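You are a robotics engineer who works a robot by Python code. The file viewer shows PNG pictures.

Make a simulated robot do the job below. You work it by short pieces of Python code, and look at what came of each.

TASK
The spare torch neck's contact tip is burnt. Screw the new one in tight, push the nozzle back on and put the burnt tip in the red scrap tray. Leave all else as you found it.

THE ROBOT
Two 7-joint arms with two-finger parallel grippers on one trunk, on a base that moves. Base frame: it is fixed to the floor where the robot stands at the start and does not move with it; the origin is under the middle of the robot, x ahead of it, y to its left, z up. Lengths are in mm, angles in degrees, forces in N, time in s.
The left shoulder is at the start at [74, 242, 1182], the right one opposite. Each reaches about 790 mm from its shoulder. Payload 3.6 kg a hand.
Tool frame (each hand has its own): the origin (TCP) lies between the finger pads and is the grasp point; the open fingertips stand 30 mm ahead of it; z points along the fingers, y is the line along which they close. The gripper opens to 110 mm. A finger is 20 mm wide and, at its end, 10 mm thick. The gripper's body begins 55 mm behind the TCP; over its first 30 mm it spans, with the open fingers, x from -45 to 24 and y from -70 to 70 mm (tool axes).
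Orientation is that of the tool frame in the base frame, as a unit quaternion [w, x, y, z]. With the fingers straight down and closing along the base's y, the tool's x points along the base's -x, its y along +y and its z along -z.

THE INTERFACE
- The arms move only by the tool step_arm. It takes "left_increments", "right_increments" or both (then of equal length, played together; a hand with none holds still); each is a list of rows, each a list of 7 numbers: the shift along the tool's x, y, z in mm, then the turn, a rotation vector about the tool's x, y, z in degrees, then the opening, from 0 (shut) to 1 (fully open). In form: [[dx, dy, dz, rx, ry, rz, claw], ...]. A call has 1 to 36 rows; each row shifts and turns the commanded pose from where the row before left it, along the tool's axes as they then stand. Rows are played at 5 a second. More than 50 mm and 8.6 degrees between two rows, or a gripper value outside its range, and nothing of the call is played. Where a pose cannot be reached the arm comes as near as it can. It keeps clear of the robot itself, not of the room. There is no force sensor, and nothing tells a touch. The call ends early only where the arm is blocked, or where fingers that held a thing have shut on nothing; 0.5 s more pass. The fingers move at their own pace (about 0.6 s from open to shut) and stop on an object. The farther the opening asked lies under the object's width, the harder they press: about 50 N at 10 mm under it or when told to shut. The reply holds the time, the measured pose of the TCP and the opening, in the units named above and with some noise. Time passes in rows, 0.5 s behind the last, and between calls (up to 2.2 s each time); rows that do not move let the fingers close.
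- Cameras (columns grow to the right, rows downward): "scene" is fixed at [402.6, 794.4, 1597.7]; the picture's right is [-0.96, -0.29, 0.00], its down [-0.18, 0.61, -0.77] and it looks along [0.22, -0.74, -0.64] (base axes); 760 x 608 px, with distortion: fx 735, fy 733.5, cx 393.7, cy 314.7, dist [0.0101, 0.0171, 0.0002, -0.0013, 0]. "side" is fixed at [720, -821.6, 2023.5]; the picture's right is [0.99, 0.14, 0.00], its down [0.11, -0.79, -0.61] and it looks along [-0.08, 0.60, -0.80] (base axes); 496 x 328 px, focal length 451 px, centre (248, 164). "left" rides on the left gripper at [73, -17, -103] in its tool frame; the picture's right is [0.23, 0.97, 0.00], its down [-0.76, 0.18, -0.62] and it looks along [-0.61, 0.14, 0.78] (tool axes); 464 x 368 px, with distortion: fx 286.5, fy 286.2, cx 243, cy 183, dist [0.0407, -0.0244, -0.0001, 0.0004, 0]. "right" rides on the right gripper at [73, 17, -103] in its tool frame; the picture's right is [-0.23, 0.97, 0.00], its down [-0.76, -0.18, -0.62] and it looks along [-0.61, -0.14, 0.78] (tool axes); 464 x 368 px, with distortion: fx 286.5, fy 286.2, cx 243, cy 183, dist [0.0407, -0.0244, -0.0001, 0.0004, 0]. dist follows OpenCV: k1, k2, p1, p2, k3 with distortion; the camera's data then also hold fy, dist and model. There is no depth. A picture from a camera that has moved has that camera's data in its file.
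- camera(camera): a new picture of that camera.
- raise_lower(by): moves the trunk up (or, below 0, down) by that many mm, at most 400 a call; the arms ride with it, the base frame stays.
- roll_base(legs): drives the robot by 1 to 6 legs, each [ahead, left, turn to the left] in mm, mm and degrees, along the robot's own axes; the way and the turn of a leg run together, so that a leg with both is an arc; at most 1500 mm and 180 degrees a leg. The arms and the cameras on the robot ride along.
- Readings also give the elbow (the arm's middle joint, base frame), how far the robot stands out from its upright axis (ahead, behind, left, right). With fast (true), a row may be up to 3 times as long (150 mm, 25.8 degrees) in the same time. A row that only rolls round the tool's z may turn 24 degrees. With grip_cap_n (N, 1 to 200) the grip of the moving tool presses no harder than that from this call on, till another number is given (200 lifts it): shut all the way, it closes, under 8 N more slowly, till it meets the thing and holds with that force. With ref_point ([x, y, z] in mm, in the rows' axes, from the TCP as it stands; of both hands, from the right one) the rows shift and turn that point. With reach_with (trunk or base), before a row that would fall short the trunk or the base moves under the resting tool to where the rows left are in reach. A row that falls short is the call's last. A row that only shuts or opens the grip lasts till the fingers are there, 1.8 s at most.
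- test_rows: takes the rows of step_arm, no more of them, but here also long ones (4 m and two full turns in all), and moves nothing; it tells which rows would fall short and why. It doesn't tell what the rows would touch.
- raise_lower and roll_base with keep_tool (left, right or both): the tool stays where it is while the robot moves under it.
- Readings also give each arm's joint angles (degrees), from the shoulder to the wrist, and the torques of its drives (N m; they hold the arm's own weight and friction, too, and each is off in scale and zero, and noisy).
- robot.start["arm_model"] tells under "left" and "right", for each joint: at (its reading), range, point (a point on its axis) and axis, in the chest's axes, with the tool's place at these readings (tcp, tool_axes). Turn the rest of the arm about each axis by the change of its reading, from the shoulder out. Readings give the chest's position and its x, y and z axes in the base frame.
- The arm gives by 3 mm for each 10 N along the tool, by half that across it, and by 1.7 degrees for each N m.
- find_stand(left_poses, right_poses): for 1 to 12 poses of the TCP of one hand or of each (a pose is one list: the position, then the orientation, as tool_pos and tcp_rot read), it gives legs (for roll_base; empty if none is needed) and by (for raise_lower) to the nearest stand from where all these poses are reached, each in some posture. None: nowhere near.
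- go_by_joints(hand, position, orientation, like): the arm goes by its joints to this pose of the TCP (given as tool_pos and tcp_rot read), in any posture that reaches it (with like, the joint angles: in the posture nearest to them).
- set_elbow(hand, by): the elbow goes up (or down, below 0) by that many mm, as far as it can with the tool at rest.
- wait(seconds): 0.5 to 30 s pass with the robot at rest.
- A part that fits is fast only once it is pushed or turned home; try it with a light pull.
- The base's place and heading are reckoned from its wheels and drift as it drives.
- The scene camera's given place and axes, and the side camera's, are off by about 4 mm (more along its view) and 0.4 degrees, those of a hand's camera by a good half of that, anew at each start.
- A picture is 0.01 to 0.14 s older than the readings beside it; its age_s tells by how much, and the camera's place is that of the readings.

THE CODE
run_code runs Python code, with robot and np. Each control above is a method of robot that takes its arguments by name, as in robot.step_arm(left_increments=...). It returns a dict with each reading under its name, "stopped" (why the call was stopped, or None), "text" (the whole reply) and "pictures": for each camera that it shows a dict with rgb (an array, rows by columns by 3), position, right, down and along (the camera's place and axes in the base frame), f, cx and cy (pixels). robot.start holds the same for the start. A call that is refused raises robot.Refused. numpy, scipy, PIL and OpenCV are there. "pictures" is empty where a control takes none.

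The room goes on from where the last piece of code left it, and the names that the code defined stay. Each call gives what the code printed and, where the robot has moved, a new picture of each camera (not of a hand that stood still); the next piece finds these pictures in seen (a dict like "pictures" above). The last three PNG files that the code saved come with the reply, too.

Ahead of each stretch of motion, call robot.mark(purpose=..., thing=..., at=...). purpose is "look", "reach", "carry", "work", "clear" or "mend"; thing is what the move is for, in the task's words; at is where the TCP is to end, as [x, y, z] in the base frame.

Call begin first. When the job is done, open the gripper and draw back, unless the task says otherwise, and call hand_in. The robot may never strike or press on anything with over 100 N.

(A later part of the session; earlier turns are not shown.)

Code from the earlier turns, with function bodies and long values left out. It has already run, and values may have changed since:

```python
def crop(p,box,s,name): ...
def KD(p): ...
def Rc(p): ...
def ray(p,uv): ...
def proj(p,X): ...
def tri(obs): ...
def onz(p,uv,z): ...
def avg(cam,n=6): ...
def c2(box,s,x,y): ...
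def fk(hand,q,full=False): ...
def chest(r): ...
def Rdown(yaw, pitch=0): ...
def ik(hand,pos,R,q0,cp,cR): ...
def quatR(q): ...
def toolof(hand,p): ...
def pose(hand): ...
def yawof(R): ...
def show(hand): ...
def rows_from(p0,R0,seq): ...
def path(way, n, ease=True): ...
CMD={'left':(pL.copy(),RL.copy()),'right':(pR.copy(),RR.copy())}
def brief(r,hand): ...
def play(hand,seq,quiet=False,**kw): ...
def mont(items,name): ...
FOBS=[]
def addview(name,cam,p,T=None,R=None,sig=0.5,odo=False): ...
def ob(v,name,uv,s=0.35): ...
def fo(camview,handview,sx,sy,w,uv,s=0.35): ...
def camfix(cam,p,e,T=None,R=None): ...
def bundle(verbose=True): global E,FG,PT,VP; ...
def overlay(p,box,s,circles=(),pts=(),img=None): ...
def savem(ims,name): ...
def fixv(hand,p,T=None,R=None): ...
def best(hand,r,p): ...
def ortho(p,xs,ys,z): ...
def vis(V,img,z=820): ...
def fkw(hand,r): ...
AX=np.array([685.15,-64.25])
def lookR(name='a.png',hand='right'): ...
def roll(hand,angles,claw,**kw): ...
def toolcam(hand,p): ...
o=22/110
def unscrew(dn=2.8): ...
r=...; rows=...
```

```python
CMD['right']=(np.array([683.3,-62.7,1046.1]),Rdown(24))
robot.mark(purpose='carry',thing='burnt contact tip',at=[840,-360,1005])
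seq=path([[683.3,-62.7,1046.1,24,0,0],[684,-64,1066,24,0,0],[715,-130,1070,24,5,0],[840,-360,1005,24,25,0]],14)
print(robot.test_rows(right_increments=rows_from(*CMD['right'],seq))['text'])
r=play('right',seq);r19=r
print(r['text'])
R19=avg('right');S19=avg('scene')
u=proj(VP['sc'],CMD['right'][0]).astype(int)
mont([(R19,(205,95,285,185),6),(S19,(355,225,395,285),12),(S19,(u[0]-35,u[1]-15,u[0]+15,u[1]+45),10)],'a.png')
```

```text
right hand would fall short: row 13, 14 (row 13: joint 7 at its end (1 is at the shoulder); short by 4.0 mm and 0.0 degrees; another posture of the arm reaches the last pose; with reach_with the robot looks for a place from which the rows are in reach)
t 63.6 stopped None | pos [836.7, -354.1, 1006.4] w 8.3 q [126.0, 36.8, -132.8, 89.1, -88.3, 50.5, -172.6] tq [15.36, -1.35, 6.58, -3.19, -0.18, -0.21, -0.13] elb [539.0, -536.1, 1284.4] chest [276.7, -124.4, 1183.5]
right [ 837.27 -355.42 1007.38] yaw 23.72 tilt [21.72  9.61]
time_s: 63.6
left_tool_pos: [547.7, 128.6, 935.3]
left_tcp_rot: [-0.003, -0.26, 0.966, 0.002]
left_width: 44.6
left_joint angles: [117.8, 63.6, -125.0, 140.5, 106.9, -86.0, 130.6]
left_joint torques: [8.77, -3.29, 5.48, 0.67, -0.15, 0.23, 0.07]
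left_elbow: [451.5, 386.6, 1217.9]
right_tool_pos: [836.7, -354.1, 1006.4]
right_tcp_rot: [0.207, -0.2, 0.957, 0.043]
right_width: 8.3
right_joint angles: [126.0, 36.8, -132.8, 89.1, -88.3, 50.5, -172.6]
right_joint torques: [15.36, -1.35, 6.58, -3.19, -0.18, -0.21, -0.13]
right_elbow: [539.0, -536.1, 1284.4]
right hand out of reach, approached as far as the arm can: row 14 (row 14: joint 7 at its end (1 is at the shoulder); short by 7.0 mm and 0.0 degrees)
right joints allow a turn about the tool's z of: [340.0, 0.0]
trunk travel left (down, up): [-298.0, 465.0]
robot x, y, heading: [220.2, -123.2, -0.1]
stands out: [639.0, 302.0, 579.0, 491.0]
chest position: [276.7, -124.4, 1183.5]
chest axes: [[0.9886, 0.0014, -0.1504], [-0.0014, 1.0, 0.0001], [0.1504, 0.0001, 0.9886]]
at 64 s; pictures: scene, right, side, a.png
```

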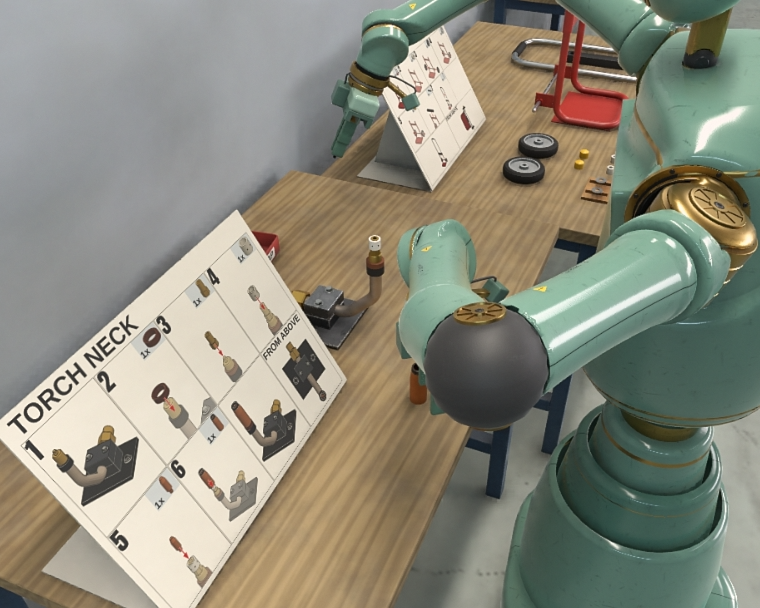

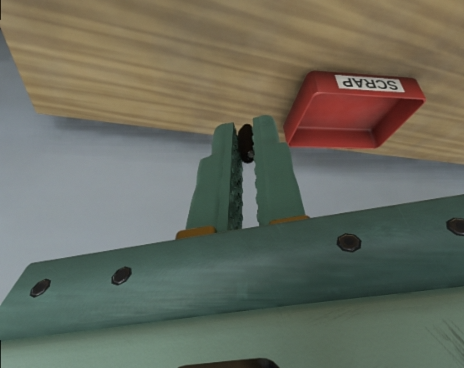

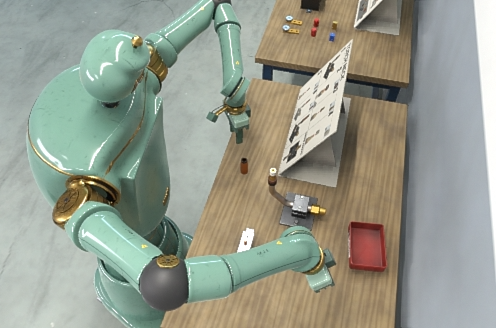

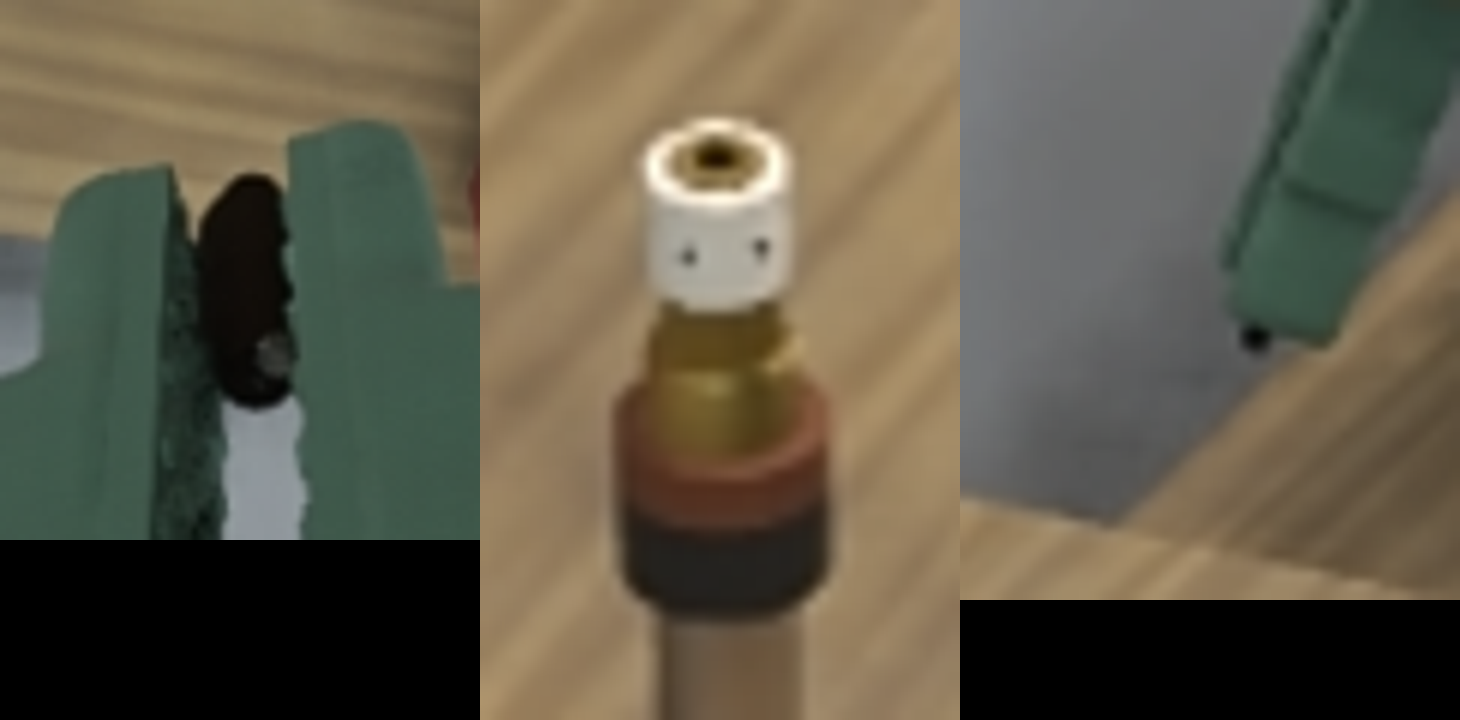

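```python
print(PT['tip'],(PT['h+']+PT['h-'])/2)
TPOS=np.array([627.8,-218.6])
CMD['left']=(np.array([547.5,129.4,935.3]),Rdown(30.1))
seq=path([[*CMD['left'][0],30,0,45],[552,40,948,33,0,40],[562,-70,950,38,0,35],[600,-180,935,43,0,30],[*TPOS,900,45,0,28]],14)
t=robot.test_rows(left_increments=rows_from(*CMD['left'],seq))['text'];print(t)
if 'every row' in t:
    robot.mark(purpose='reach',thing='new contact tip',at=[*TPOS,900])
    r=play('left',seq);r20=r;print(fkw('left',r)[0])
    L20=avg('left');S20=avg('scene')
    mont([(L20,(180,60,310,190),7),(S20,(405,230,465,310),10)],'a.png')
```

```text
[ 627.74 -218.82  861.59] [ 627.87 -218.4   839.61]
every row is in reach
t 67.0 stopped None | pos [626.0, -217.4, 897.2] w 28.7 q [103.7, -7.9, -112.9, 85.5, 120.1, -79.4, 158.3] tq [14.25, 0.32, 6.64, -0.52, -0.16, 0.19, 0.07] elb [600.8, 49.1, 1197.9] chest [277.8, -125.2, 1184.6]
left [ 626.63 -217.52  898.02] yaw 45.00 tilt [-0.04  0.31]
[ 626.83 -218.85  898.65]
at 67 s; pictures: scene, left, side, a.png
```

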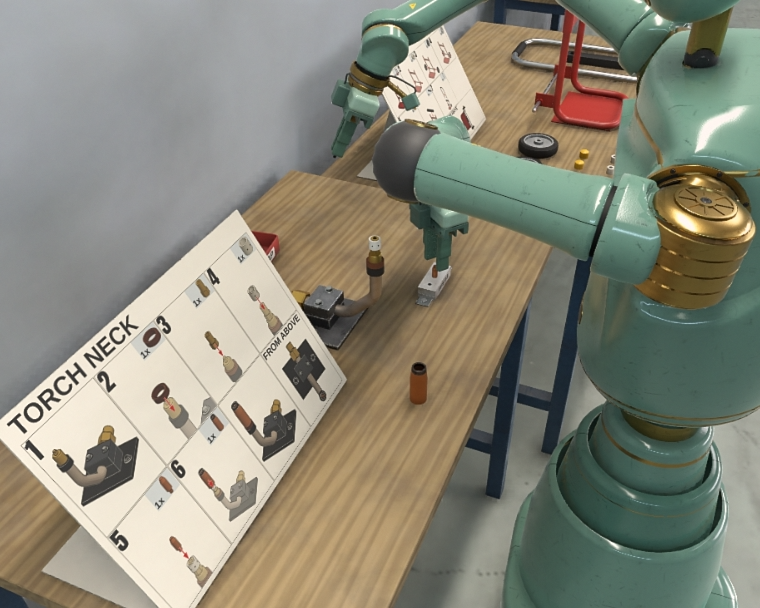

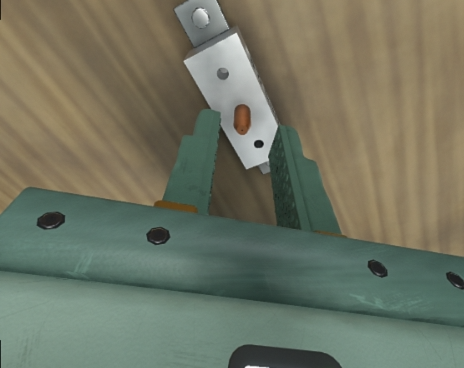

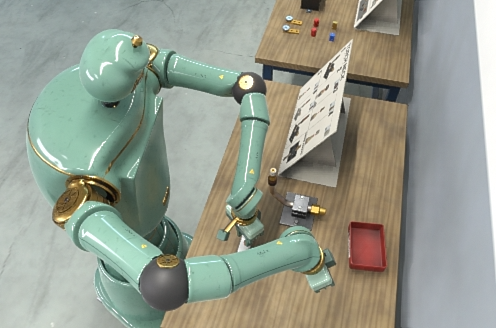

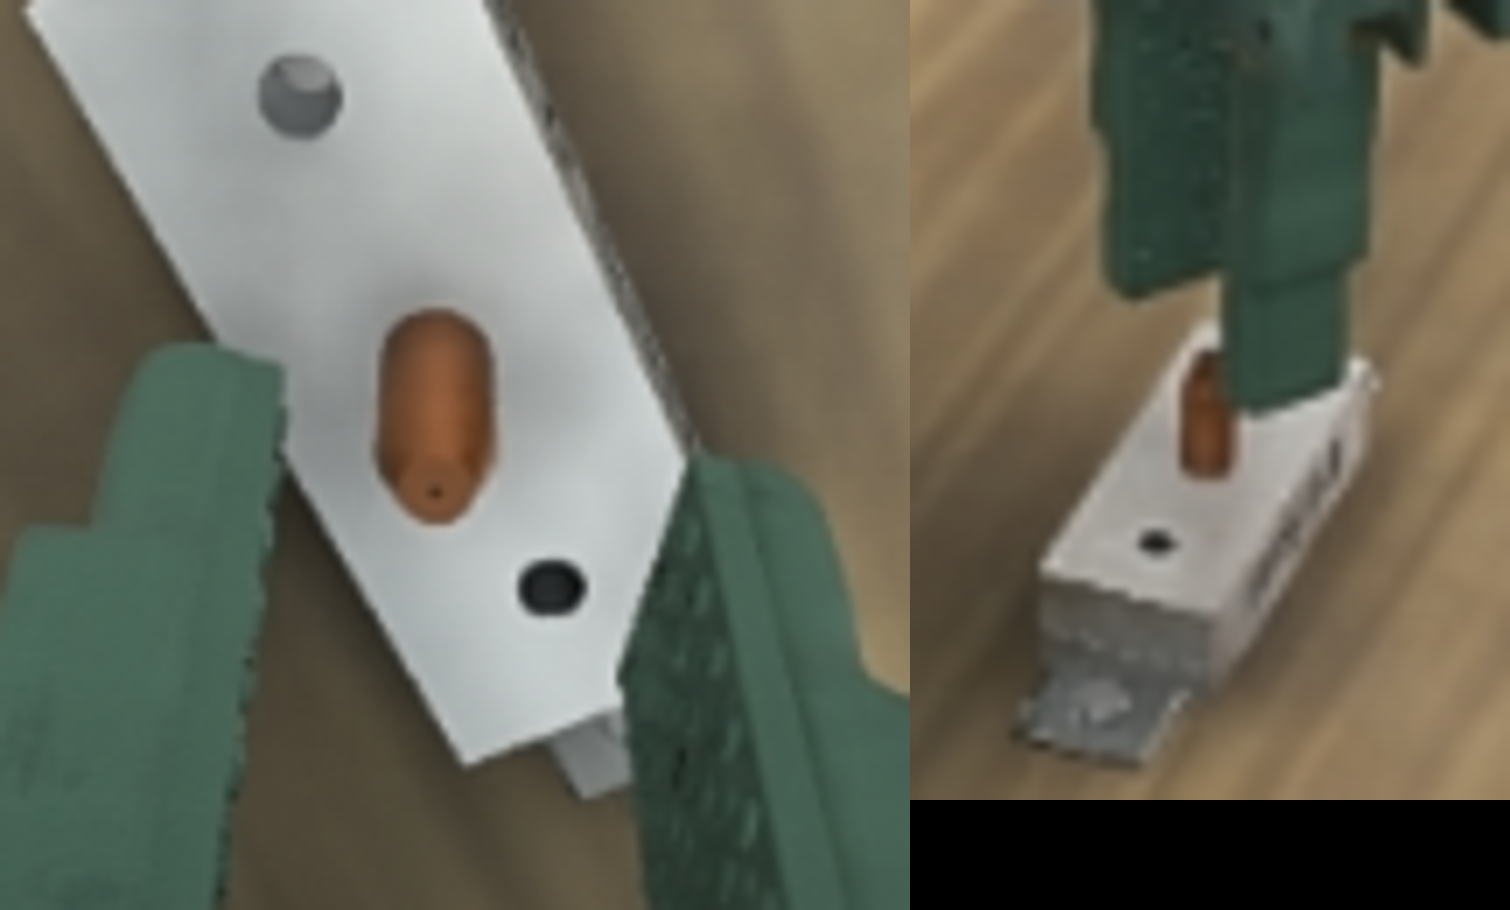

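```python
addview('L20','left',L20,*best('left',r20,L20),.5)
b20=(180,60)
ob('L20','h-',c2(b20,7,300,97),.25);ob('L20','h+',c2(b20,7,552,588),.25);ob('L20','tip',c2(b20,7,436,491),.25)
fo('L20','L20',1,-1,28.7,c2(b20,7,285,366),.5);fo('L20','L20',1,1,28.7,c2(b20,7,690,452),.5);fo('L20','L20',-1,1,28.7,c2(b20,7,618,675),.7)
fo('sc','L20',-1,-1,28.7,c2((405,230),10,1132-910,300),.4)
TP=bundle()
T,R=TP['L20'];print(T,yawof(R),np.degrees(R[:2,2]))
print('tip in tool',R.T@(PT['tip']-T),R.T@((PT['h+']+PT['h-'])/2-T))
print('hole', [onz(VP['sc'],c2((355,225),12,717-480,156),z) for z in (1004.5,1005.5)], onz(VP['sc'],c2((355,225),12,718-480,163),1004.5))
```

```text
cost 80.53013330040658 n 96 fg [-0.45 -0.14]
scene [ 0.74 -4.47 -3.38 -0.04 -0.41 -0.56] [3.   3.57 2.82 0.16 0.14 0.16]
side [ 0.79 -0.38  0.16 -0.04 -0.1   0.07] [4.21 4.38 4.12 0.19 0.2  0.26]
left [-1.67 -1.12  0.45 -0.11 -0.    0.03] [0.31 0.31 0.45 0.1  0.11 0.09]
right [-1.28 -3.06  2.46 -0.22  0.09 -0.18] [0.3  0.28 0.47 0.09 0.11 0.09]
D [ 685.59  -64.1  1004.31] [0.39 0.42 0.7 ]
N [ 685.03  -64.1  1029.06] [0.28 0.29 0.57]
b+ [778.67 -55.59 874.36] [0.49 0.43 0.93]
b- [774.62 -92.69 874.63] [0.48 0.4  0.94]
h+ [ 630.81 -193.49  838.55] [0.43 0.45 0.83]
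h- [ 625.33 -242.75  838.76] [0.44 0.4  0.96]
pfl [732.49 -10.43 826.84] [0.82 0.85 1.61]
pfr [ 719.27 -127.79  824.99] [0.74 0.67 1.65]
sign [696.48  52.31 823.05] [0.73 0.81 1.58]
tip [ 628.15 -218.14  861.23] [0.45 0.48 0.97]
 big ('R8', 'R8', 1, 1) [-6.7   1.17]
 big ('R8', 'R8', 1, -1) [ 4.76 -1.66]
 big ('R8', 'R8', -1, -1) [ 3.13 -1.18]
 big ('L20', 'L20', 1, -1) [2.81 0.49]
[ 626.23 -217.82  897.81] 45.00718330212549 [-0.06  0.26]
tip in tool [-1.03 -1.73 36.58] [-0.94 -1.75 59.15]
hole [array([ 685.26,  -65.14, 1004.5 ]), array([ 684.78,  -63.69, 1005.5 ])] [ 684.68  -63.71 1004.5 ]
at 67 s; pictures: none, as the robot has not moved
```

```python
F0=[(a,b,c,d,(31.2 if b=='R8' else w),uv,s) for a,b,c,d,w,uv,s in FOBS]
for dw in (0.6,1.0,1.4,1.8):
    FOBS[:]=[(a,b,c,d,w+dw,uv,s) for a,b,c,d,w,uv,s in F0]
    import io,contextlib
    bf=io.StringIO()
    with contextlib.redirect_stdout(bf): TP=bundle()
    T,R=TP['L20'];print(dw,bf.getvalue().split('\n')[0],E['left'],'tip in tool',R.T@(PT['tip']-T),T,PT['N'],PT['D'])
```

```text
0.6 cost 37.81216365561753 n 96 fg [-0.4  -0.07] [-1.19 -1.23 -0.24 -0.12 -0.03  0.02] tip in tool [-0.95 -1.73 36.48] [ 626.25 -217.91  897.79] [ 685.    -64.2  1029.24] [ 685.41  -64.09 1004.41]
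1.0 cost 32.076853240185926 n 96 fg [-0.37 -0.04] [-0.85 -1.31 -0.7  -0.13 -0.06  0.02] tip in tool [-0.9  -1.74 36.43] [ 626.26 -217.95  897.78] [ 684.96  -64.25 1029.35] [ 685.35  -64.1  1004.47]
1.4 cost 28.870425320340996 n 96 fg [-0.34  0.  ] [-0.51 -1.38 -1.16 -0.13 -0.08  0.01] tip in tool [-0.85 -1.74 36.38] [ 626.27 -217.98  897.77] [ 684.92  -64.3  1029.46] [ 685.3   -64.11 1004.53]
1.8 cost 28.14852870794304 n 96 fg [-0.31  0.04] [-0.18 -1.46 -1.62 -0.14 -0.11  0.  ] tip in tool [-0.81 -1.74 36.33] [ 626.29 -218.02  897.76] [ 684.88  -64.36 1029.56] [ 685.24  -64.11 1004.59]
at 67 s; pictures: none, as the robot has not moved
```

```python
FOBS[:]=[(a,b,c,d,w+1.6,uv,s) for a,b,c,d,w,uv,s in F0]
TP=bundle(False)
robot.mark(purpose='reach',thing='new contact tip',at=[628.1,-218.5,872.8])
rows=[[-.5,-1.0,6,0,0,0,24/110],[-.33,-.74,9,0,0,0,20/110],[0,0,7,0,0,0,20/110],[0,0,3,0,0,0,20/110]]
r=robot.step_arm(left_increments=rows);brief(r,'left');show('left');print(fkw('left',r)[0]);r21=r
L21=avg('left');S21=avg('scene')
Vt=toolcam('left',L21)
savem([overlay(Vt,(195,60,305,190),7,[([0,0,-34],5),([0,0,-11.4],2.8)],[[0,0,-11.4]]),overlay(VP['sc'],(405,230,465,310),10,img=S21['rgb'])],'a.png')
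```

```text
t 68.5 stopped None | pos [627.9, -220.8, 873.7] w 20.6 q [100.6, -9.0, -114.4, 82.9, 117.5, -77.9, 157.2] tq [14.51, 0.45, 6.8, 0.11, -0.1, 0.21, 0.13] elb [600.3, 44.2, 1179.9] chest [277.8, -125.4, 1184.6]
left [ 627.46 -220.07  873.86] yaw 44.93 tilt [-0.17  0.25]
[ 628.71 -221.38  874.74]
at 69 s; pictures: scene, left, side, a.png
```

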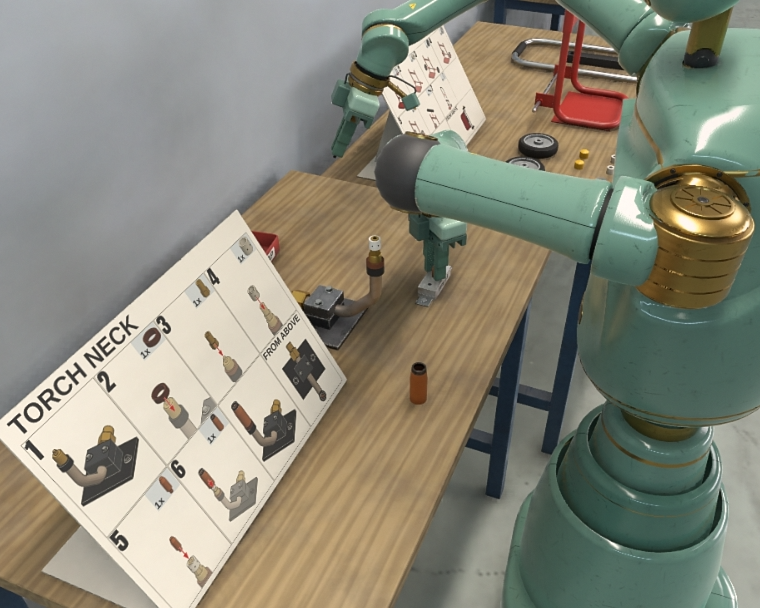

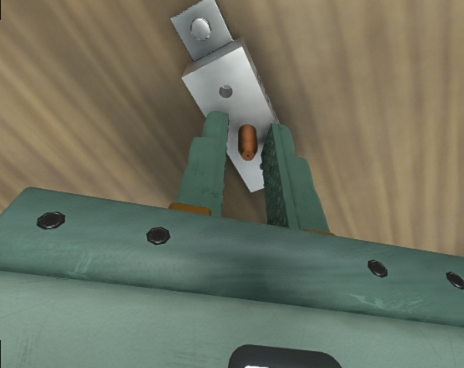

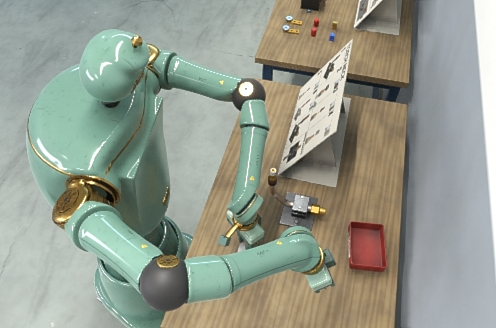

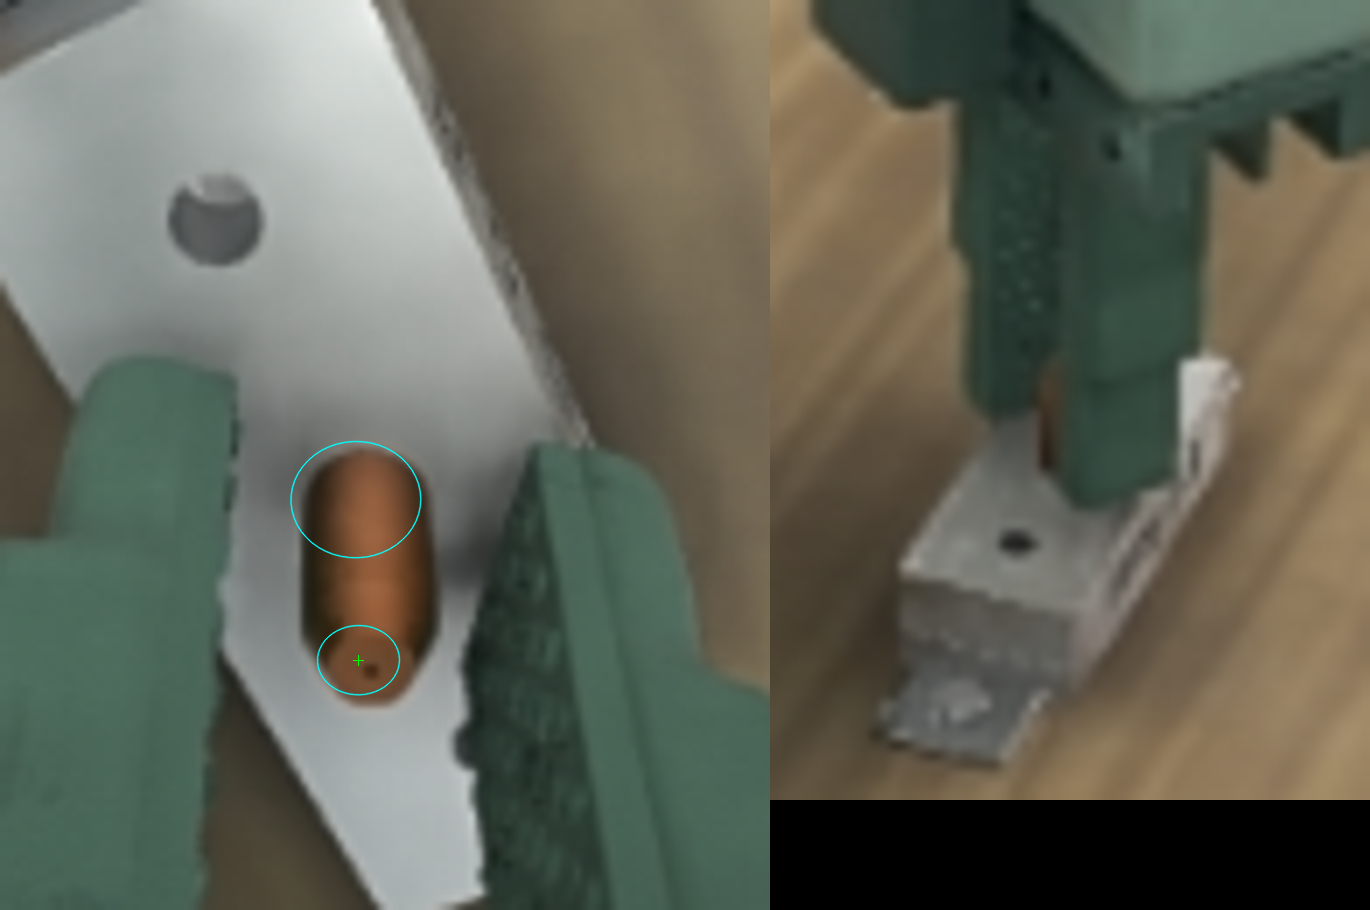

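```python
addview('L21','left',L21,*best('left',r21,L21),.5)
ob('L21','h-',c2((195,60),7,216,220),.25);ob('L21','tip',c2((195,60),7,371,670),.25)
TP=bundle(False);T,R=TP['L21'];d=R.T@(PT['tip']-T);print(T,d,R.T@((PT['h+']+PT['h-'])/2-T))
rows=[[float(d[0]),float(d[1]),.6,0,0,0,20/110],[0,0,0,0,0,0,20/110],[0,0,0,0,0,0,0]]
r=robot.step_arm(left_increments=rows);brief(r,'left');show('left');print(fkw('left',r)[0]);r22=r
L22=avg('left');S22=avg('scene')
Vt=toolcam('left',L22)
savem([overlay(Vt,(195,60,305,190),7,[([0,0,-34.5],5),([0,0,-11.9],2.8)],[[0,0,-11.9]]),overlay(VP['sc'],(405,230,465,310),10,img=S22['rgb'])],'a.png')
```

```text
[ 627.99 -220.2   873.75] [-1.03  1.16 12.19] [-0.89  1.08 35.05]
t 69.5 stopped None | pos [628.1, -218.6, 874.2] w 8.5 q [100.7, -8.7, -114.5, 83.3, 117.4, -77.8, 157.3] tq [13.87, -1.12, 6.68, -0.67, -0.08, 0.3, 0.04] elb [598.3, 46.5, 1181.7] chest [277.8, -125.3, 1184.6]
left [ 627.79 -218.48  873.61] yaw 45.02 tilt [0.01 0.27]
[ 628.77 -219.32  874.63]
at 70 s; pictures: scene, left, side, a.png
```

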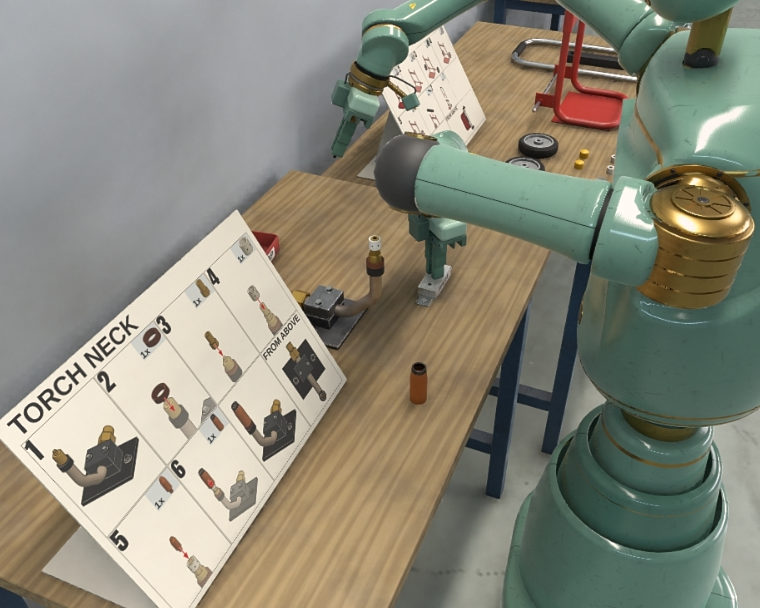

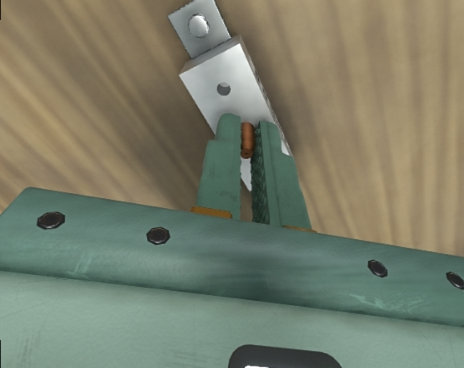

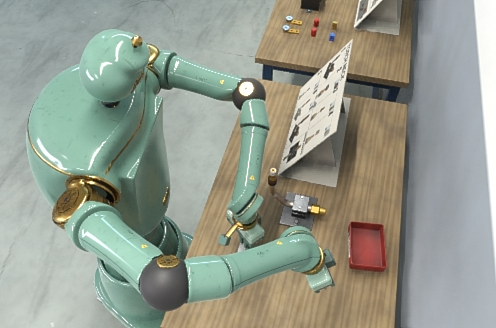

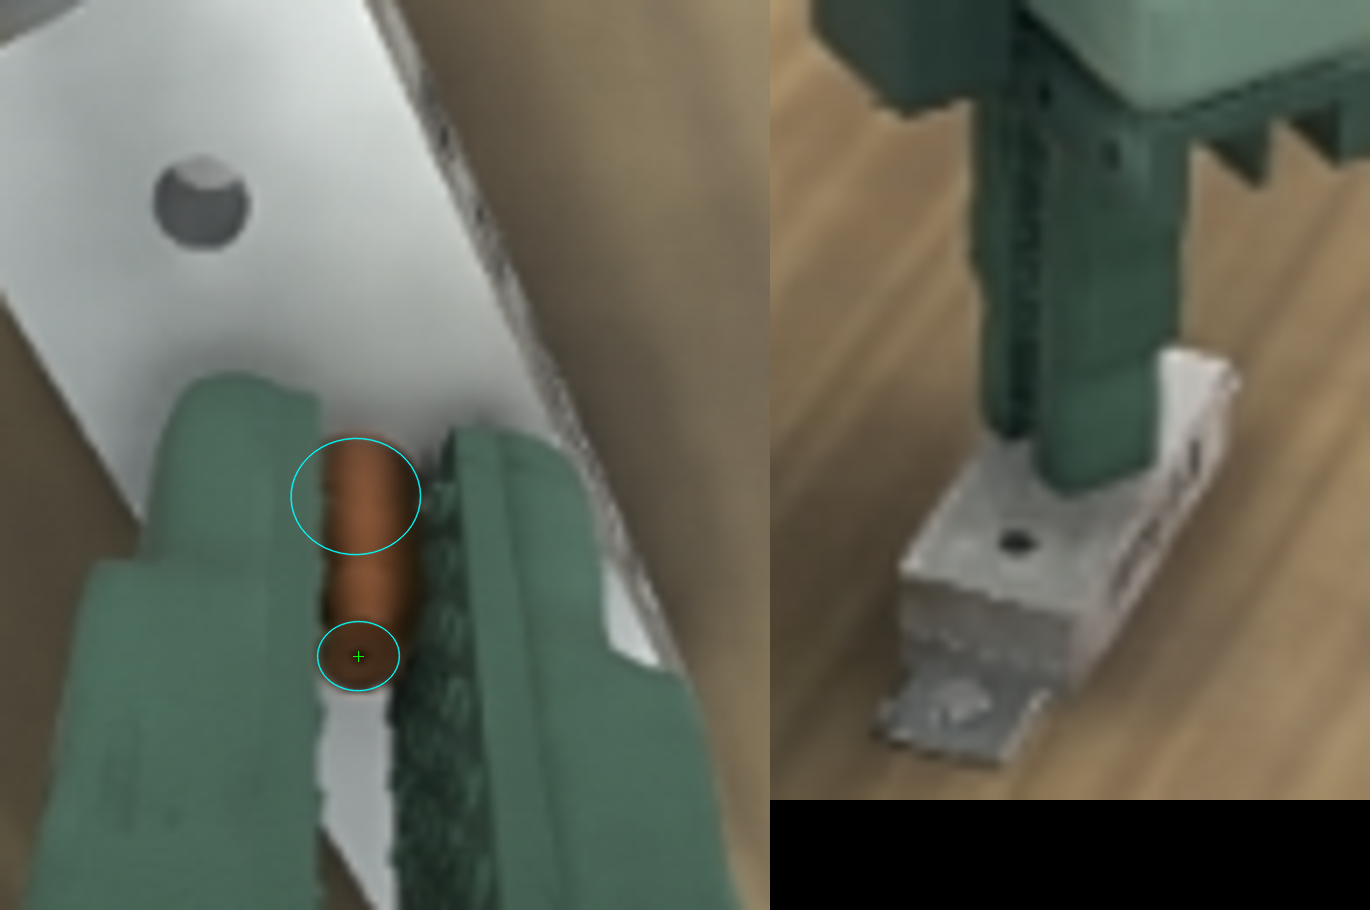

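```python
CMD['left']=(np.array([628.5,-218.3,874.0]),Rdown(45))
AX=np.array([685.0,-64.25])
seq=path([[628.5,-218.3,874,45,0,0],[628.5,-218.3,905,45,0,0],[632,-205,1010,55,0,0],[660,-130,1078,75,0,0],[682,-72,1074,88,0,0],[*AX,1058,90,0,0]],17)
rows=rows_from(*CMD['left'],seq);print(np.abs(rows).max(0));print(np.array([s[0] for s in seq]).round())
t=robot.test_rows(left_increments=rows)['text'];print(t)
if 'every row' in t:
    robot.mark(purpose='carry',thing='new contact tip',at=[*AX,1058])
    r=play('left',seq);r23=r;print(fkw('left',r)[0]);print([l for l in r['text'].split('\n') if 'allow' in l])
    L23=avg('left');S23=avg('scene')
    V=fixv('left',L23,*best('left',r,L23));T,R=best('left',r,L23)
    savem([overlay(V,(205,70,285,170),9),overlay(VP['sc'],(350,200,400,275),12,img=S23['rgb'])],'a.png')
```

```text
[23.89  4.86 22.63  0.    0.    4.94  0.  ]
[[ 628. -218.  881.]
 [ 628. -218.  895.]
 [ 629. -218.  917.]
 [ 629. -217.  940.]
 [ 630. -214.  962.]
 [ 630. -211.  984.]
 [ 632. -207. 1003.]
 [ 633. -201. 1021.]
 [ 638. -189. 1040.]
 [ 644. -172. 1057.]
 [ 651. -154. 1071.]
 [ 658. -135. 1078.]
 [ 666. -115. 1078.]
 [ 674.  -93. 1077.]
 [ 681.  -74. 1074.]
 [ 684.  -67. 1066.]
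 [ 685.  -64. 1058.]]
every row is in reach
t 73.4 stopped None | pos [687.2, -64.3, 1058.2] w 8.4 q [138.8, 11.8, -128.9, 98.8, 149.9, -73.0, 172.9] tq [13.51, 1.7, 5.1, -2.87, -0.16, 0.34, -0.07] elb [542.8, 160.5, 1369.9] chest [275.6, -124.5, 1183.6]
left [ 687.25  -64.04 1058.2 ] yaw 89.87 tilt [0.22 0.13]
[ 685.08  -63.4  1058.18]
["left joints allow a turn about the tool's z of: [360.0, -10.0]"]
at 73 s; pictures: scene, left, side, a.png
```

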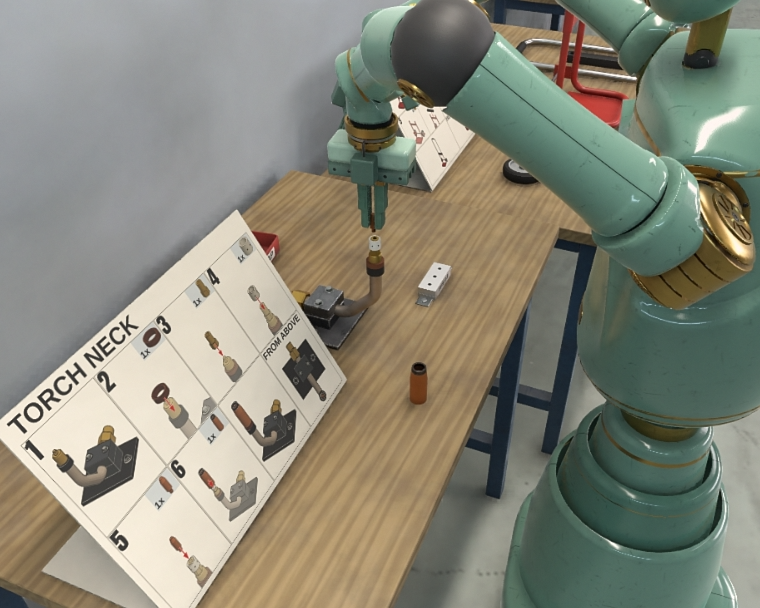

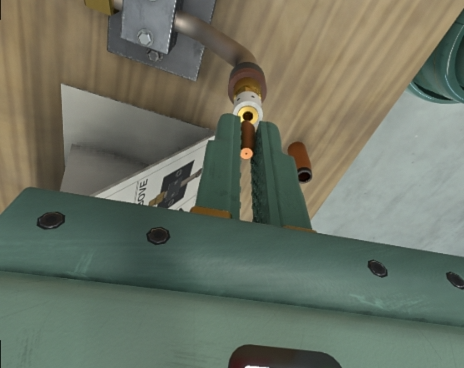

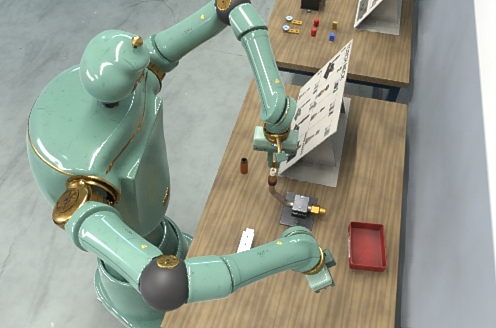

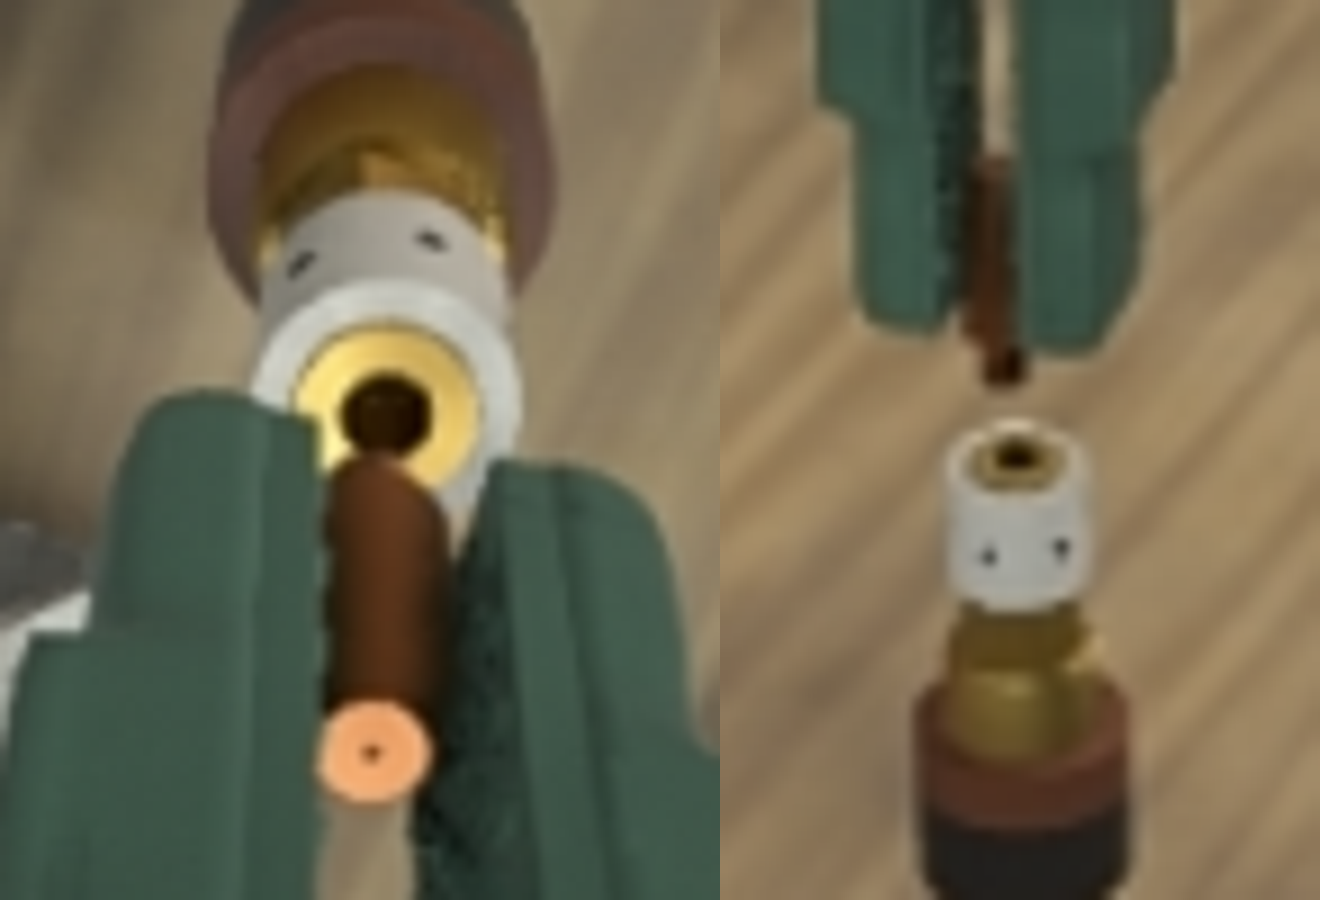

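```python
addview('L23','left',L23,*best('left',r23,L23),.6)
b23=(205,70)
ob('L23','H',c2(b23,9,386,414),.2);ob('sc','H',c2((355,225),12,717-480,157),.25)
ob('L23','D',c2(b23,9,386,408),.3)
TP=bundle();T,R=TP['L23'];print(T,yawof(R),np.degrees(R[:2,2]))
print('hole in tool',R.T@(PT['H']-T))
o_,d_=ray(VP['L23'],c2(b23,9,372,751));o_=R.T@(o_-T);d_=R.T@d_;print('tip top in tool',o_+d_*(12.2-o_[2])/d_[2])
o_,d_=ray(VP['sc'],c2((350,200),12,1003-720,377));o_=R.T@(o_-T);d_=R.T@d_;print('stud end in tool',o_+d_*(0-o_[0])/d_[0])
o_,d_=ray(VP['sc'],c2((350,200),12,995-720,167));o_=R.T@(o_-T);d_=R.T@d_;print('tip top in tool (scene)',o_+d_*(0-o_[0])/d_[0])
cs=[(T+R@[0,0,12.2],2.8),(T+R@[0,0,35],5),(T+R@[0,0,41],2.9),(PT['H'],3),(PT['H'],6)]
savem([overlay(VP['L23'],(205,70,285,170),9,cs),overlay(VP['sc'],(360,208,390,253),20,cs,img=S23['rgb'])],'a.png')
```

```text
cost 30.118187654184933 n 103 fg [-0.33  0.02]
scene [ 0.79 -1.77 -1.77 -0.08 -0.35 -0.56] [2.95 3.52 2.75 0.16 0.13 0.16]
side [ 0.62 -0.88  1.12 -0.05 -0.1   0.06] [4.21 4.38 4.11 0.19 0.2  0.25]
left [-0.4  -1.4  -1.4  -0.13 -0.08  0.01] [0.31 0.31 0.45 0.09 0.11 0.09]
right [-0.08 -2.27  0.63 -0.07  0.05 -0.08] [0.3  0.29 0.48 0.09 0.1  0.09]
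D [ 685.39  -64.19 1004.37] [0.31 0.37 0.66]
H [ 685.39  -64.22 1005.26] [0.33 0.4  0.63]
N [ 684.95  -64.32 1029.46] [0.27 0.29 0.57]
b+ [779.24 -55.85 874.1 ] [0.48 0.42 0.9 ]
b- [775.17 -93.24 874.32] [0.47 0.38 0.92]
h+ [ 630.59 -193.79  838.73] [0.37 0.42 0.79]
h- [ 625.08 -243.5   838.58] [0.37 0.35 0.93]
pfl [732.7  -10.39 826.6 ] [0.81 0.84 1.6 ]
pfr [ 719.48 -128.25  824.84] [0.73 0.66 1.64]
sign [696.43  52.67 823.01] [0.72 0.81 1.57]
tip [ 627.92 -218.58  861.53] [0.38 0.45 0.89]
[ 686.6   -64.07 1058.32] 89.93649646867968 [0.22 0.1 ]
hole in tool [ 0.25  1.41 53.06]
tip top in tool [-0.01  0.11 12.2 ]
stud end in tool [ 0.    0.15 41.63]
tip top in tool (scene) [-0.   -0.25 12.24]
at 73 s; pictures: a.png
```

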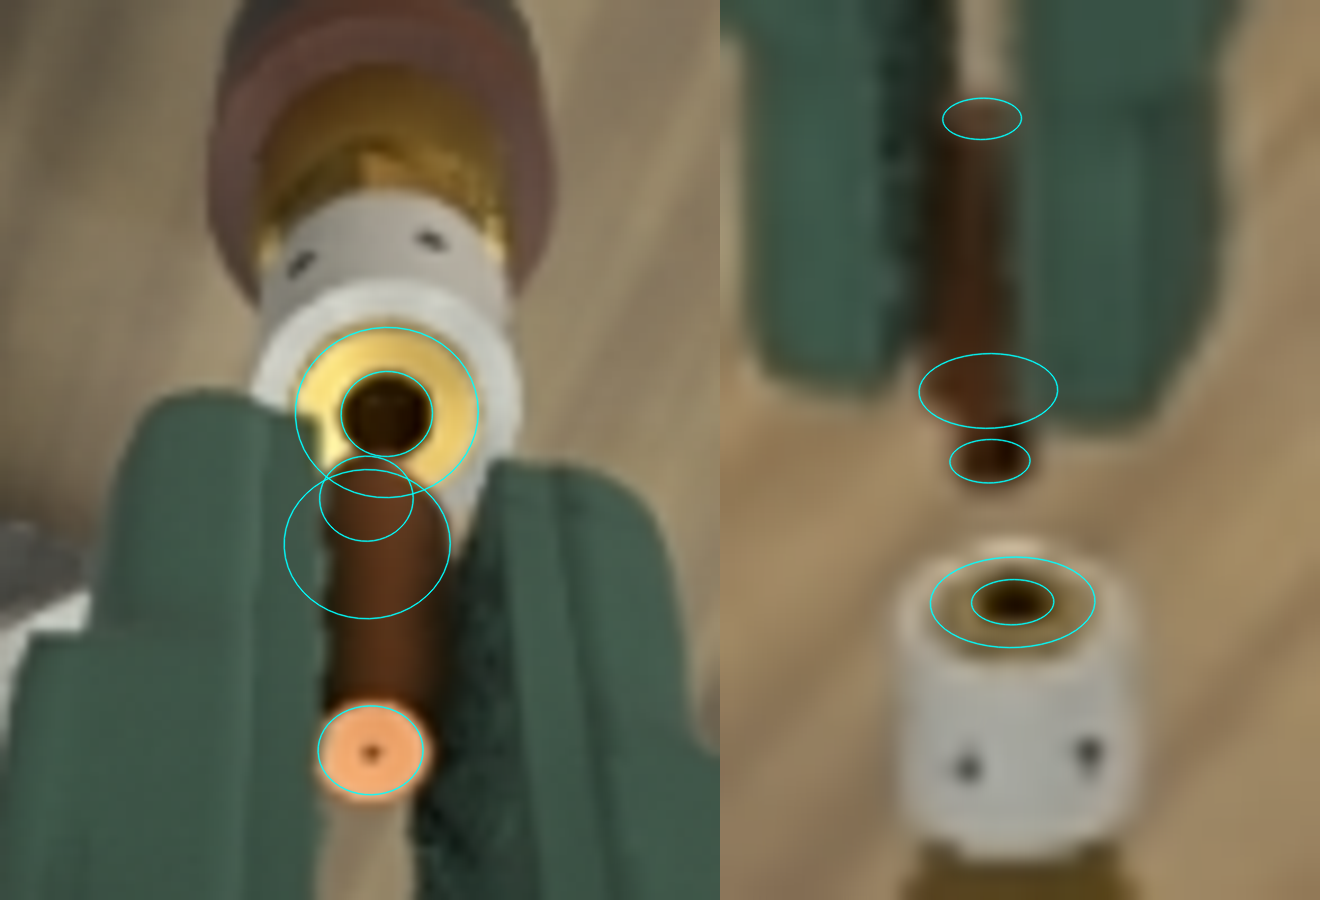

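```python
robot.mark(purpose='carry',thing='new contact tip',at=[685.3,-64.2,1048.8])
rows=[[.15,.7,3.5,0,0,2,0],[.1,.3,4,0,0,2,0],[0,0,2,0,0,1,0]]
r=robot.step_arm(left_increments=rows);brief(r,'left');show('left');print(fkw('left',r)[0]);r24=r
L24=avg('left');S24=avg('scene')
def ov(L,Sx,hz,name='a.png',hx=0,hy=0):
    Vt=toolcam('left',L)
    cs=[([-hx,hy,-hz],6),([-hx,hy,-hz],3),([-hx,hy,-hz-.9],8.8),([-hx,hy,-hz-37.8],13.2),([0,0,-12.2],3)]
    H=PT['H'];cs2=[(H,3),(H+[0,0,hz-41.3],2.9),(H+[0,0,hz-12.2],3)]
    savem([overlay(Vt,(205,70,285,170),9,cs),overlay(VP['sc'],(360,208,390,253),20,cs2,img=Sx['rgb'])],name)
ov(L24,S24,43.6)
```

```text
t 74.2 stopped None | pos [684.9, -63.7, 1048.3] w 8.4 q [137.2, 12.2, -128.1, 99.5, 147.6, -72.6, 169.5] tq [13.65, 1.36, 5.5, -3.37, -0.18, 0.36, 0.05] elb [549.1, 161.7, 1359.9] chest [275.7, -124.5, 1183.5]
left [ 684.86  -63.98 1047.43] yaw 84.93 tilt [0.15 0.28]
[ 683.36  -64.45 1048.92]
at 74 s; pictures: scene, left, side, a.png
```

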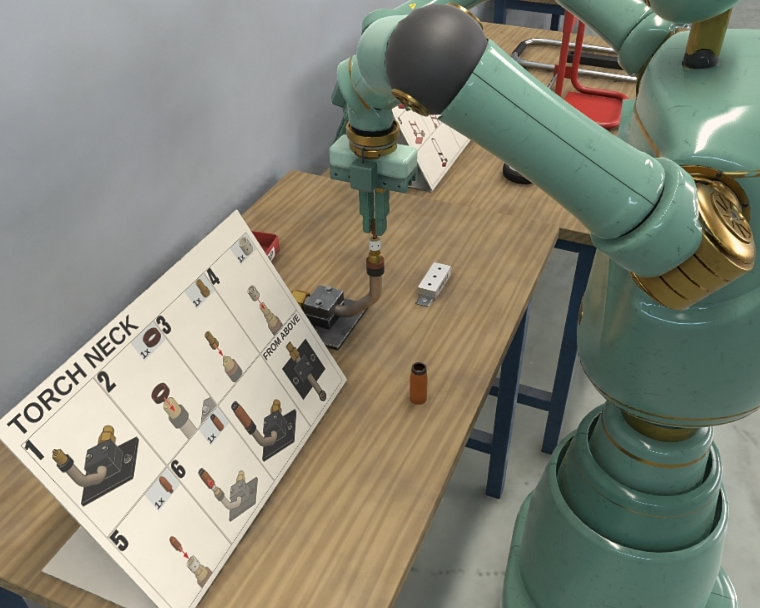

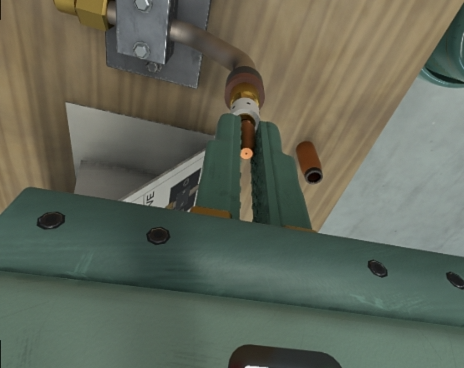

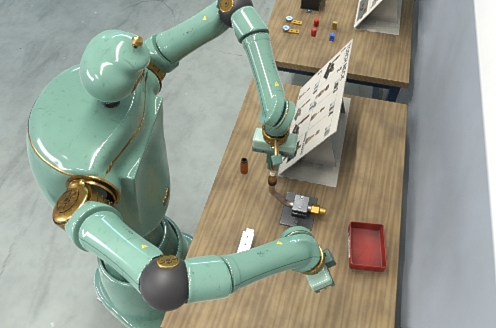

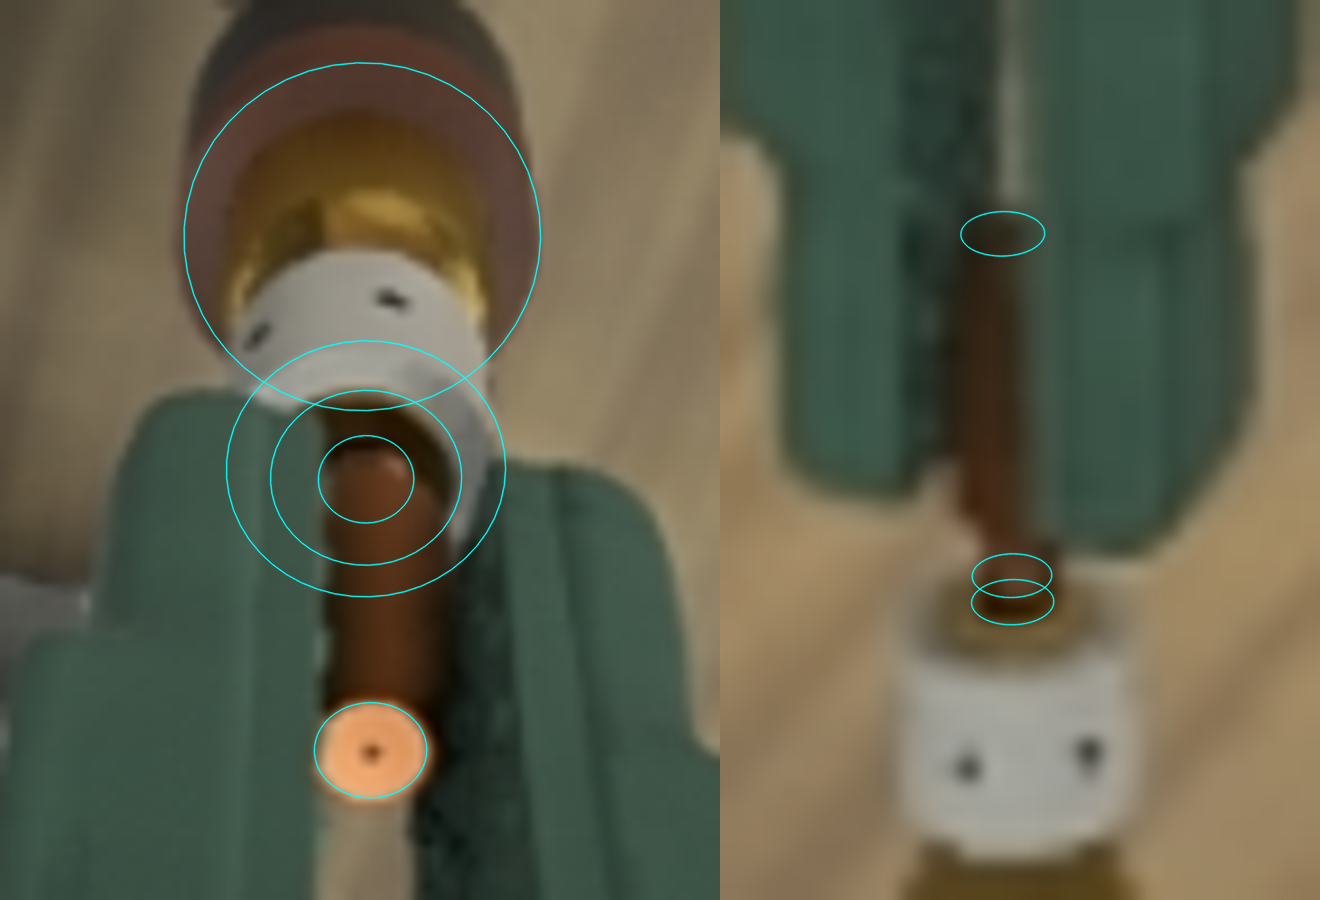

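```python
robot.mark(purpose='work',thing='new contact tip',at=[685.3,-64.2,1043])
rows=[[0,-.65,.5,0,0,0,0],[0,0,1.2,0,0,0,0],[0,0,1.8,0,0,0,0],[0,0,1.8,0,0,0,0]]
r=robot.step_arm(left_increments=rows);brief(r,'left');show('left');print(fkw('left',r)[0]);r25=r
L25=avg('left');S25=avg('scene');ov(L25,S25,39.5)
```

```text
t 75.2 stopped None | pos [685.0, -64.2, 1043.4] w 8.4 q [136.7, 12.1, -128.4, 99.5, 147.1, -72.1, 169.5] tq [13.94, 1.53, 5.21, -2.9, 0.07, 0.19, 0.04] elb [549.9, 161.4, 1358.9] chest [275.7, -124.5, 1183.5]
left [ 685.61  -64.06 1043.43] yaw 85.08 tilt [0.12 0.2 ]
[ 683.82  -63.86 1044.18]
at 75 s; pictures: scene, left, side, a.png
```

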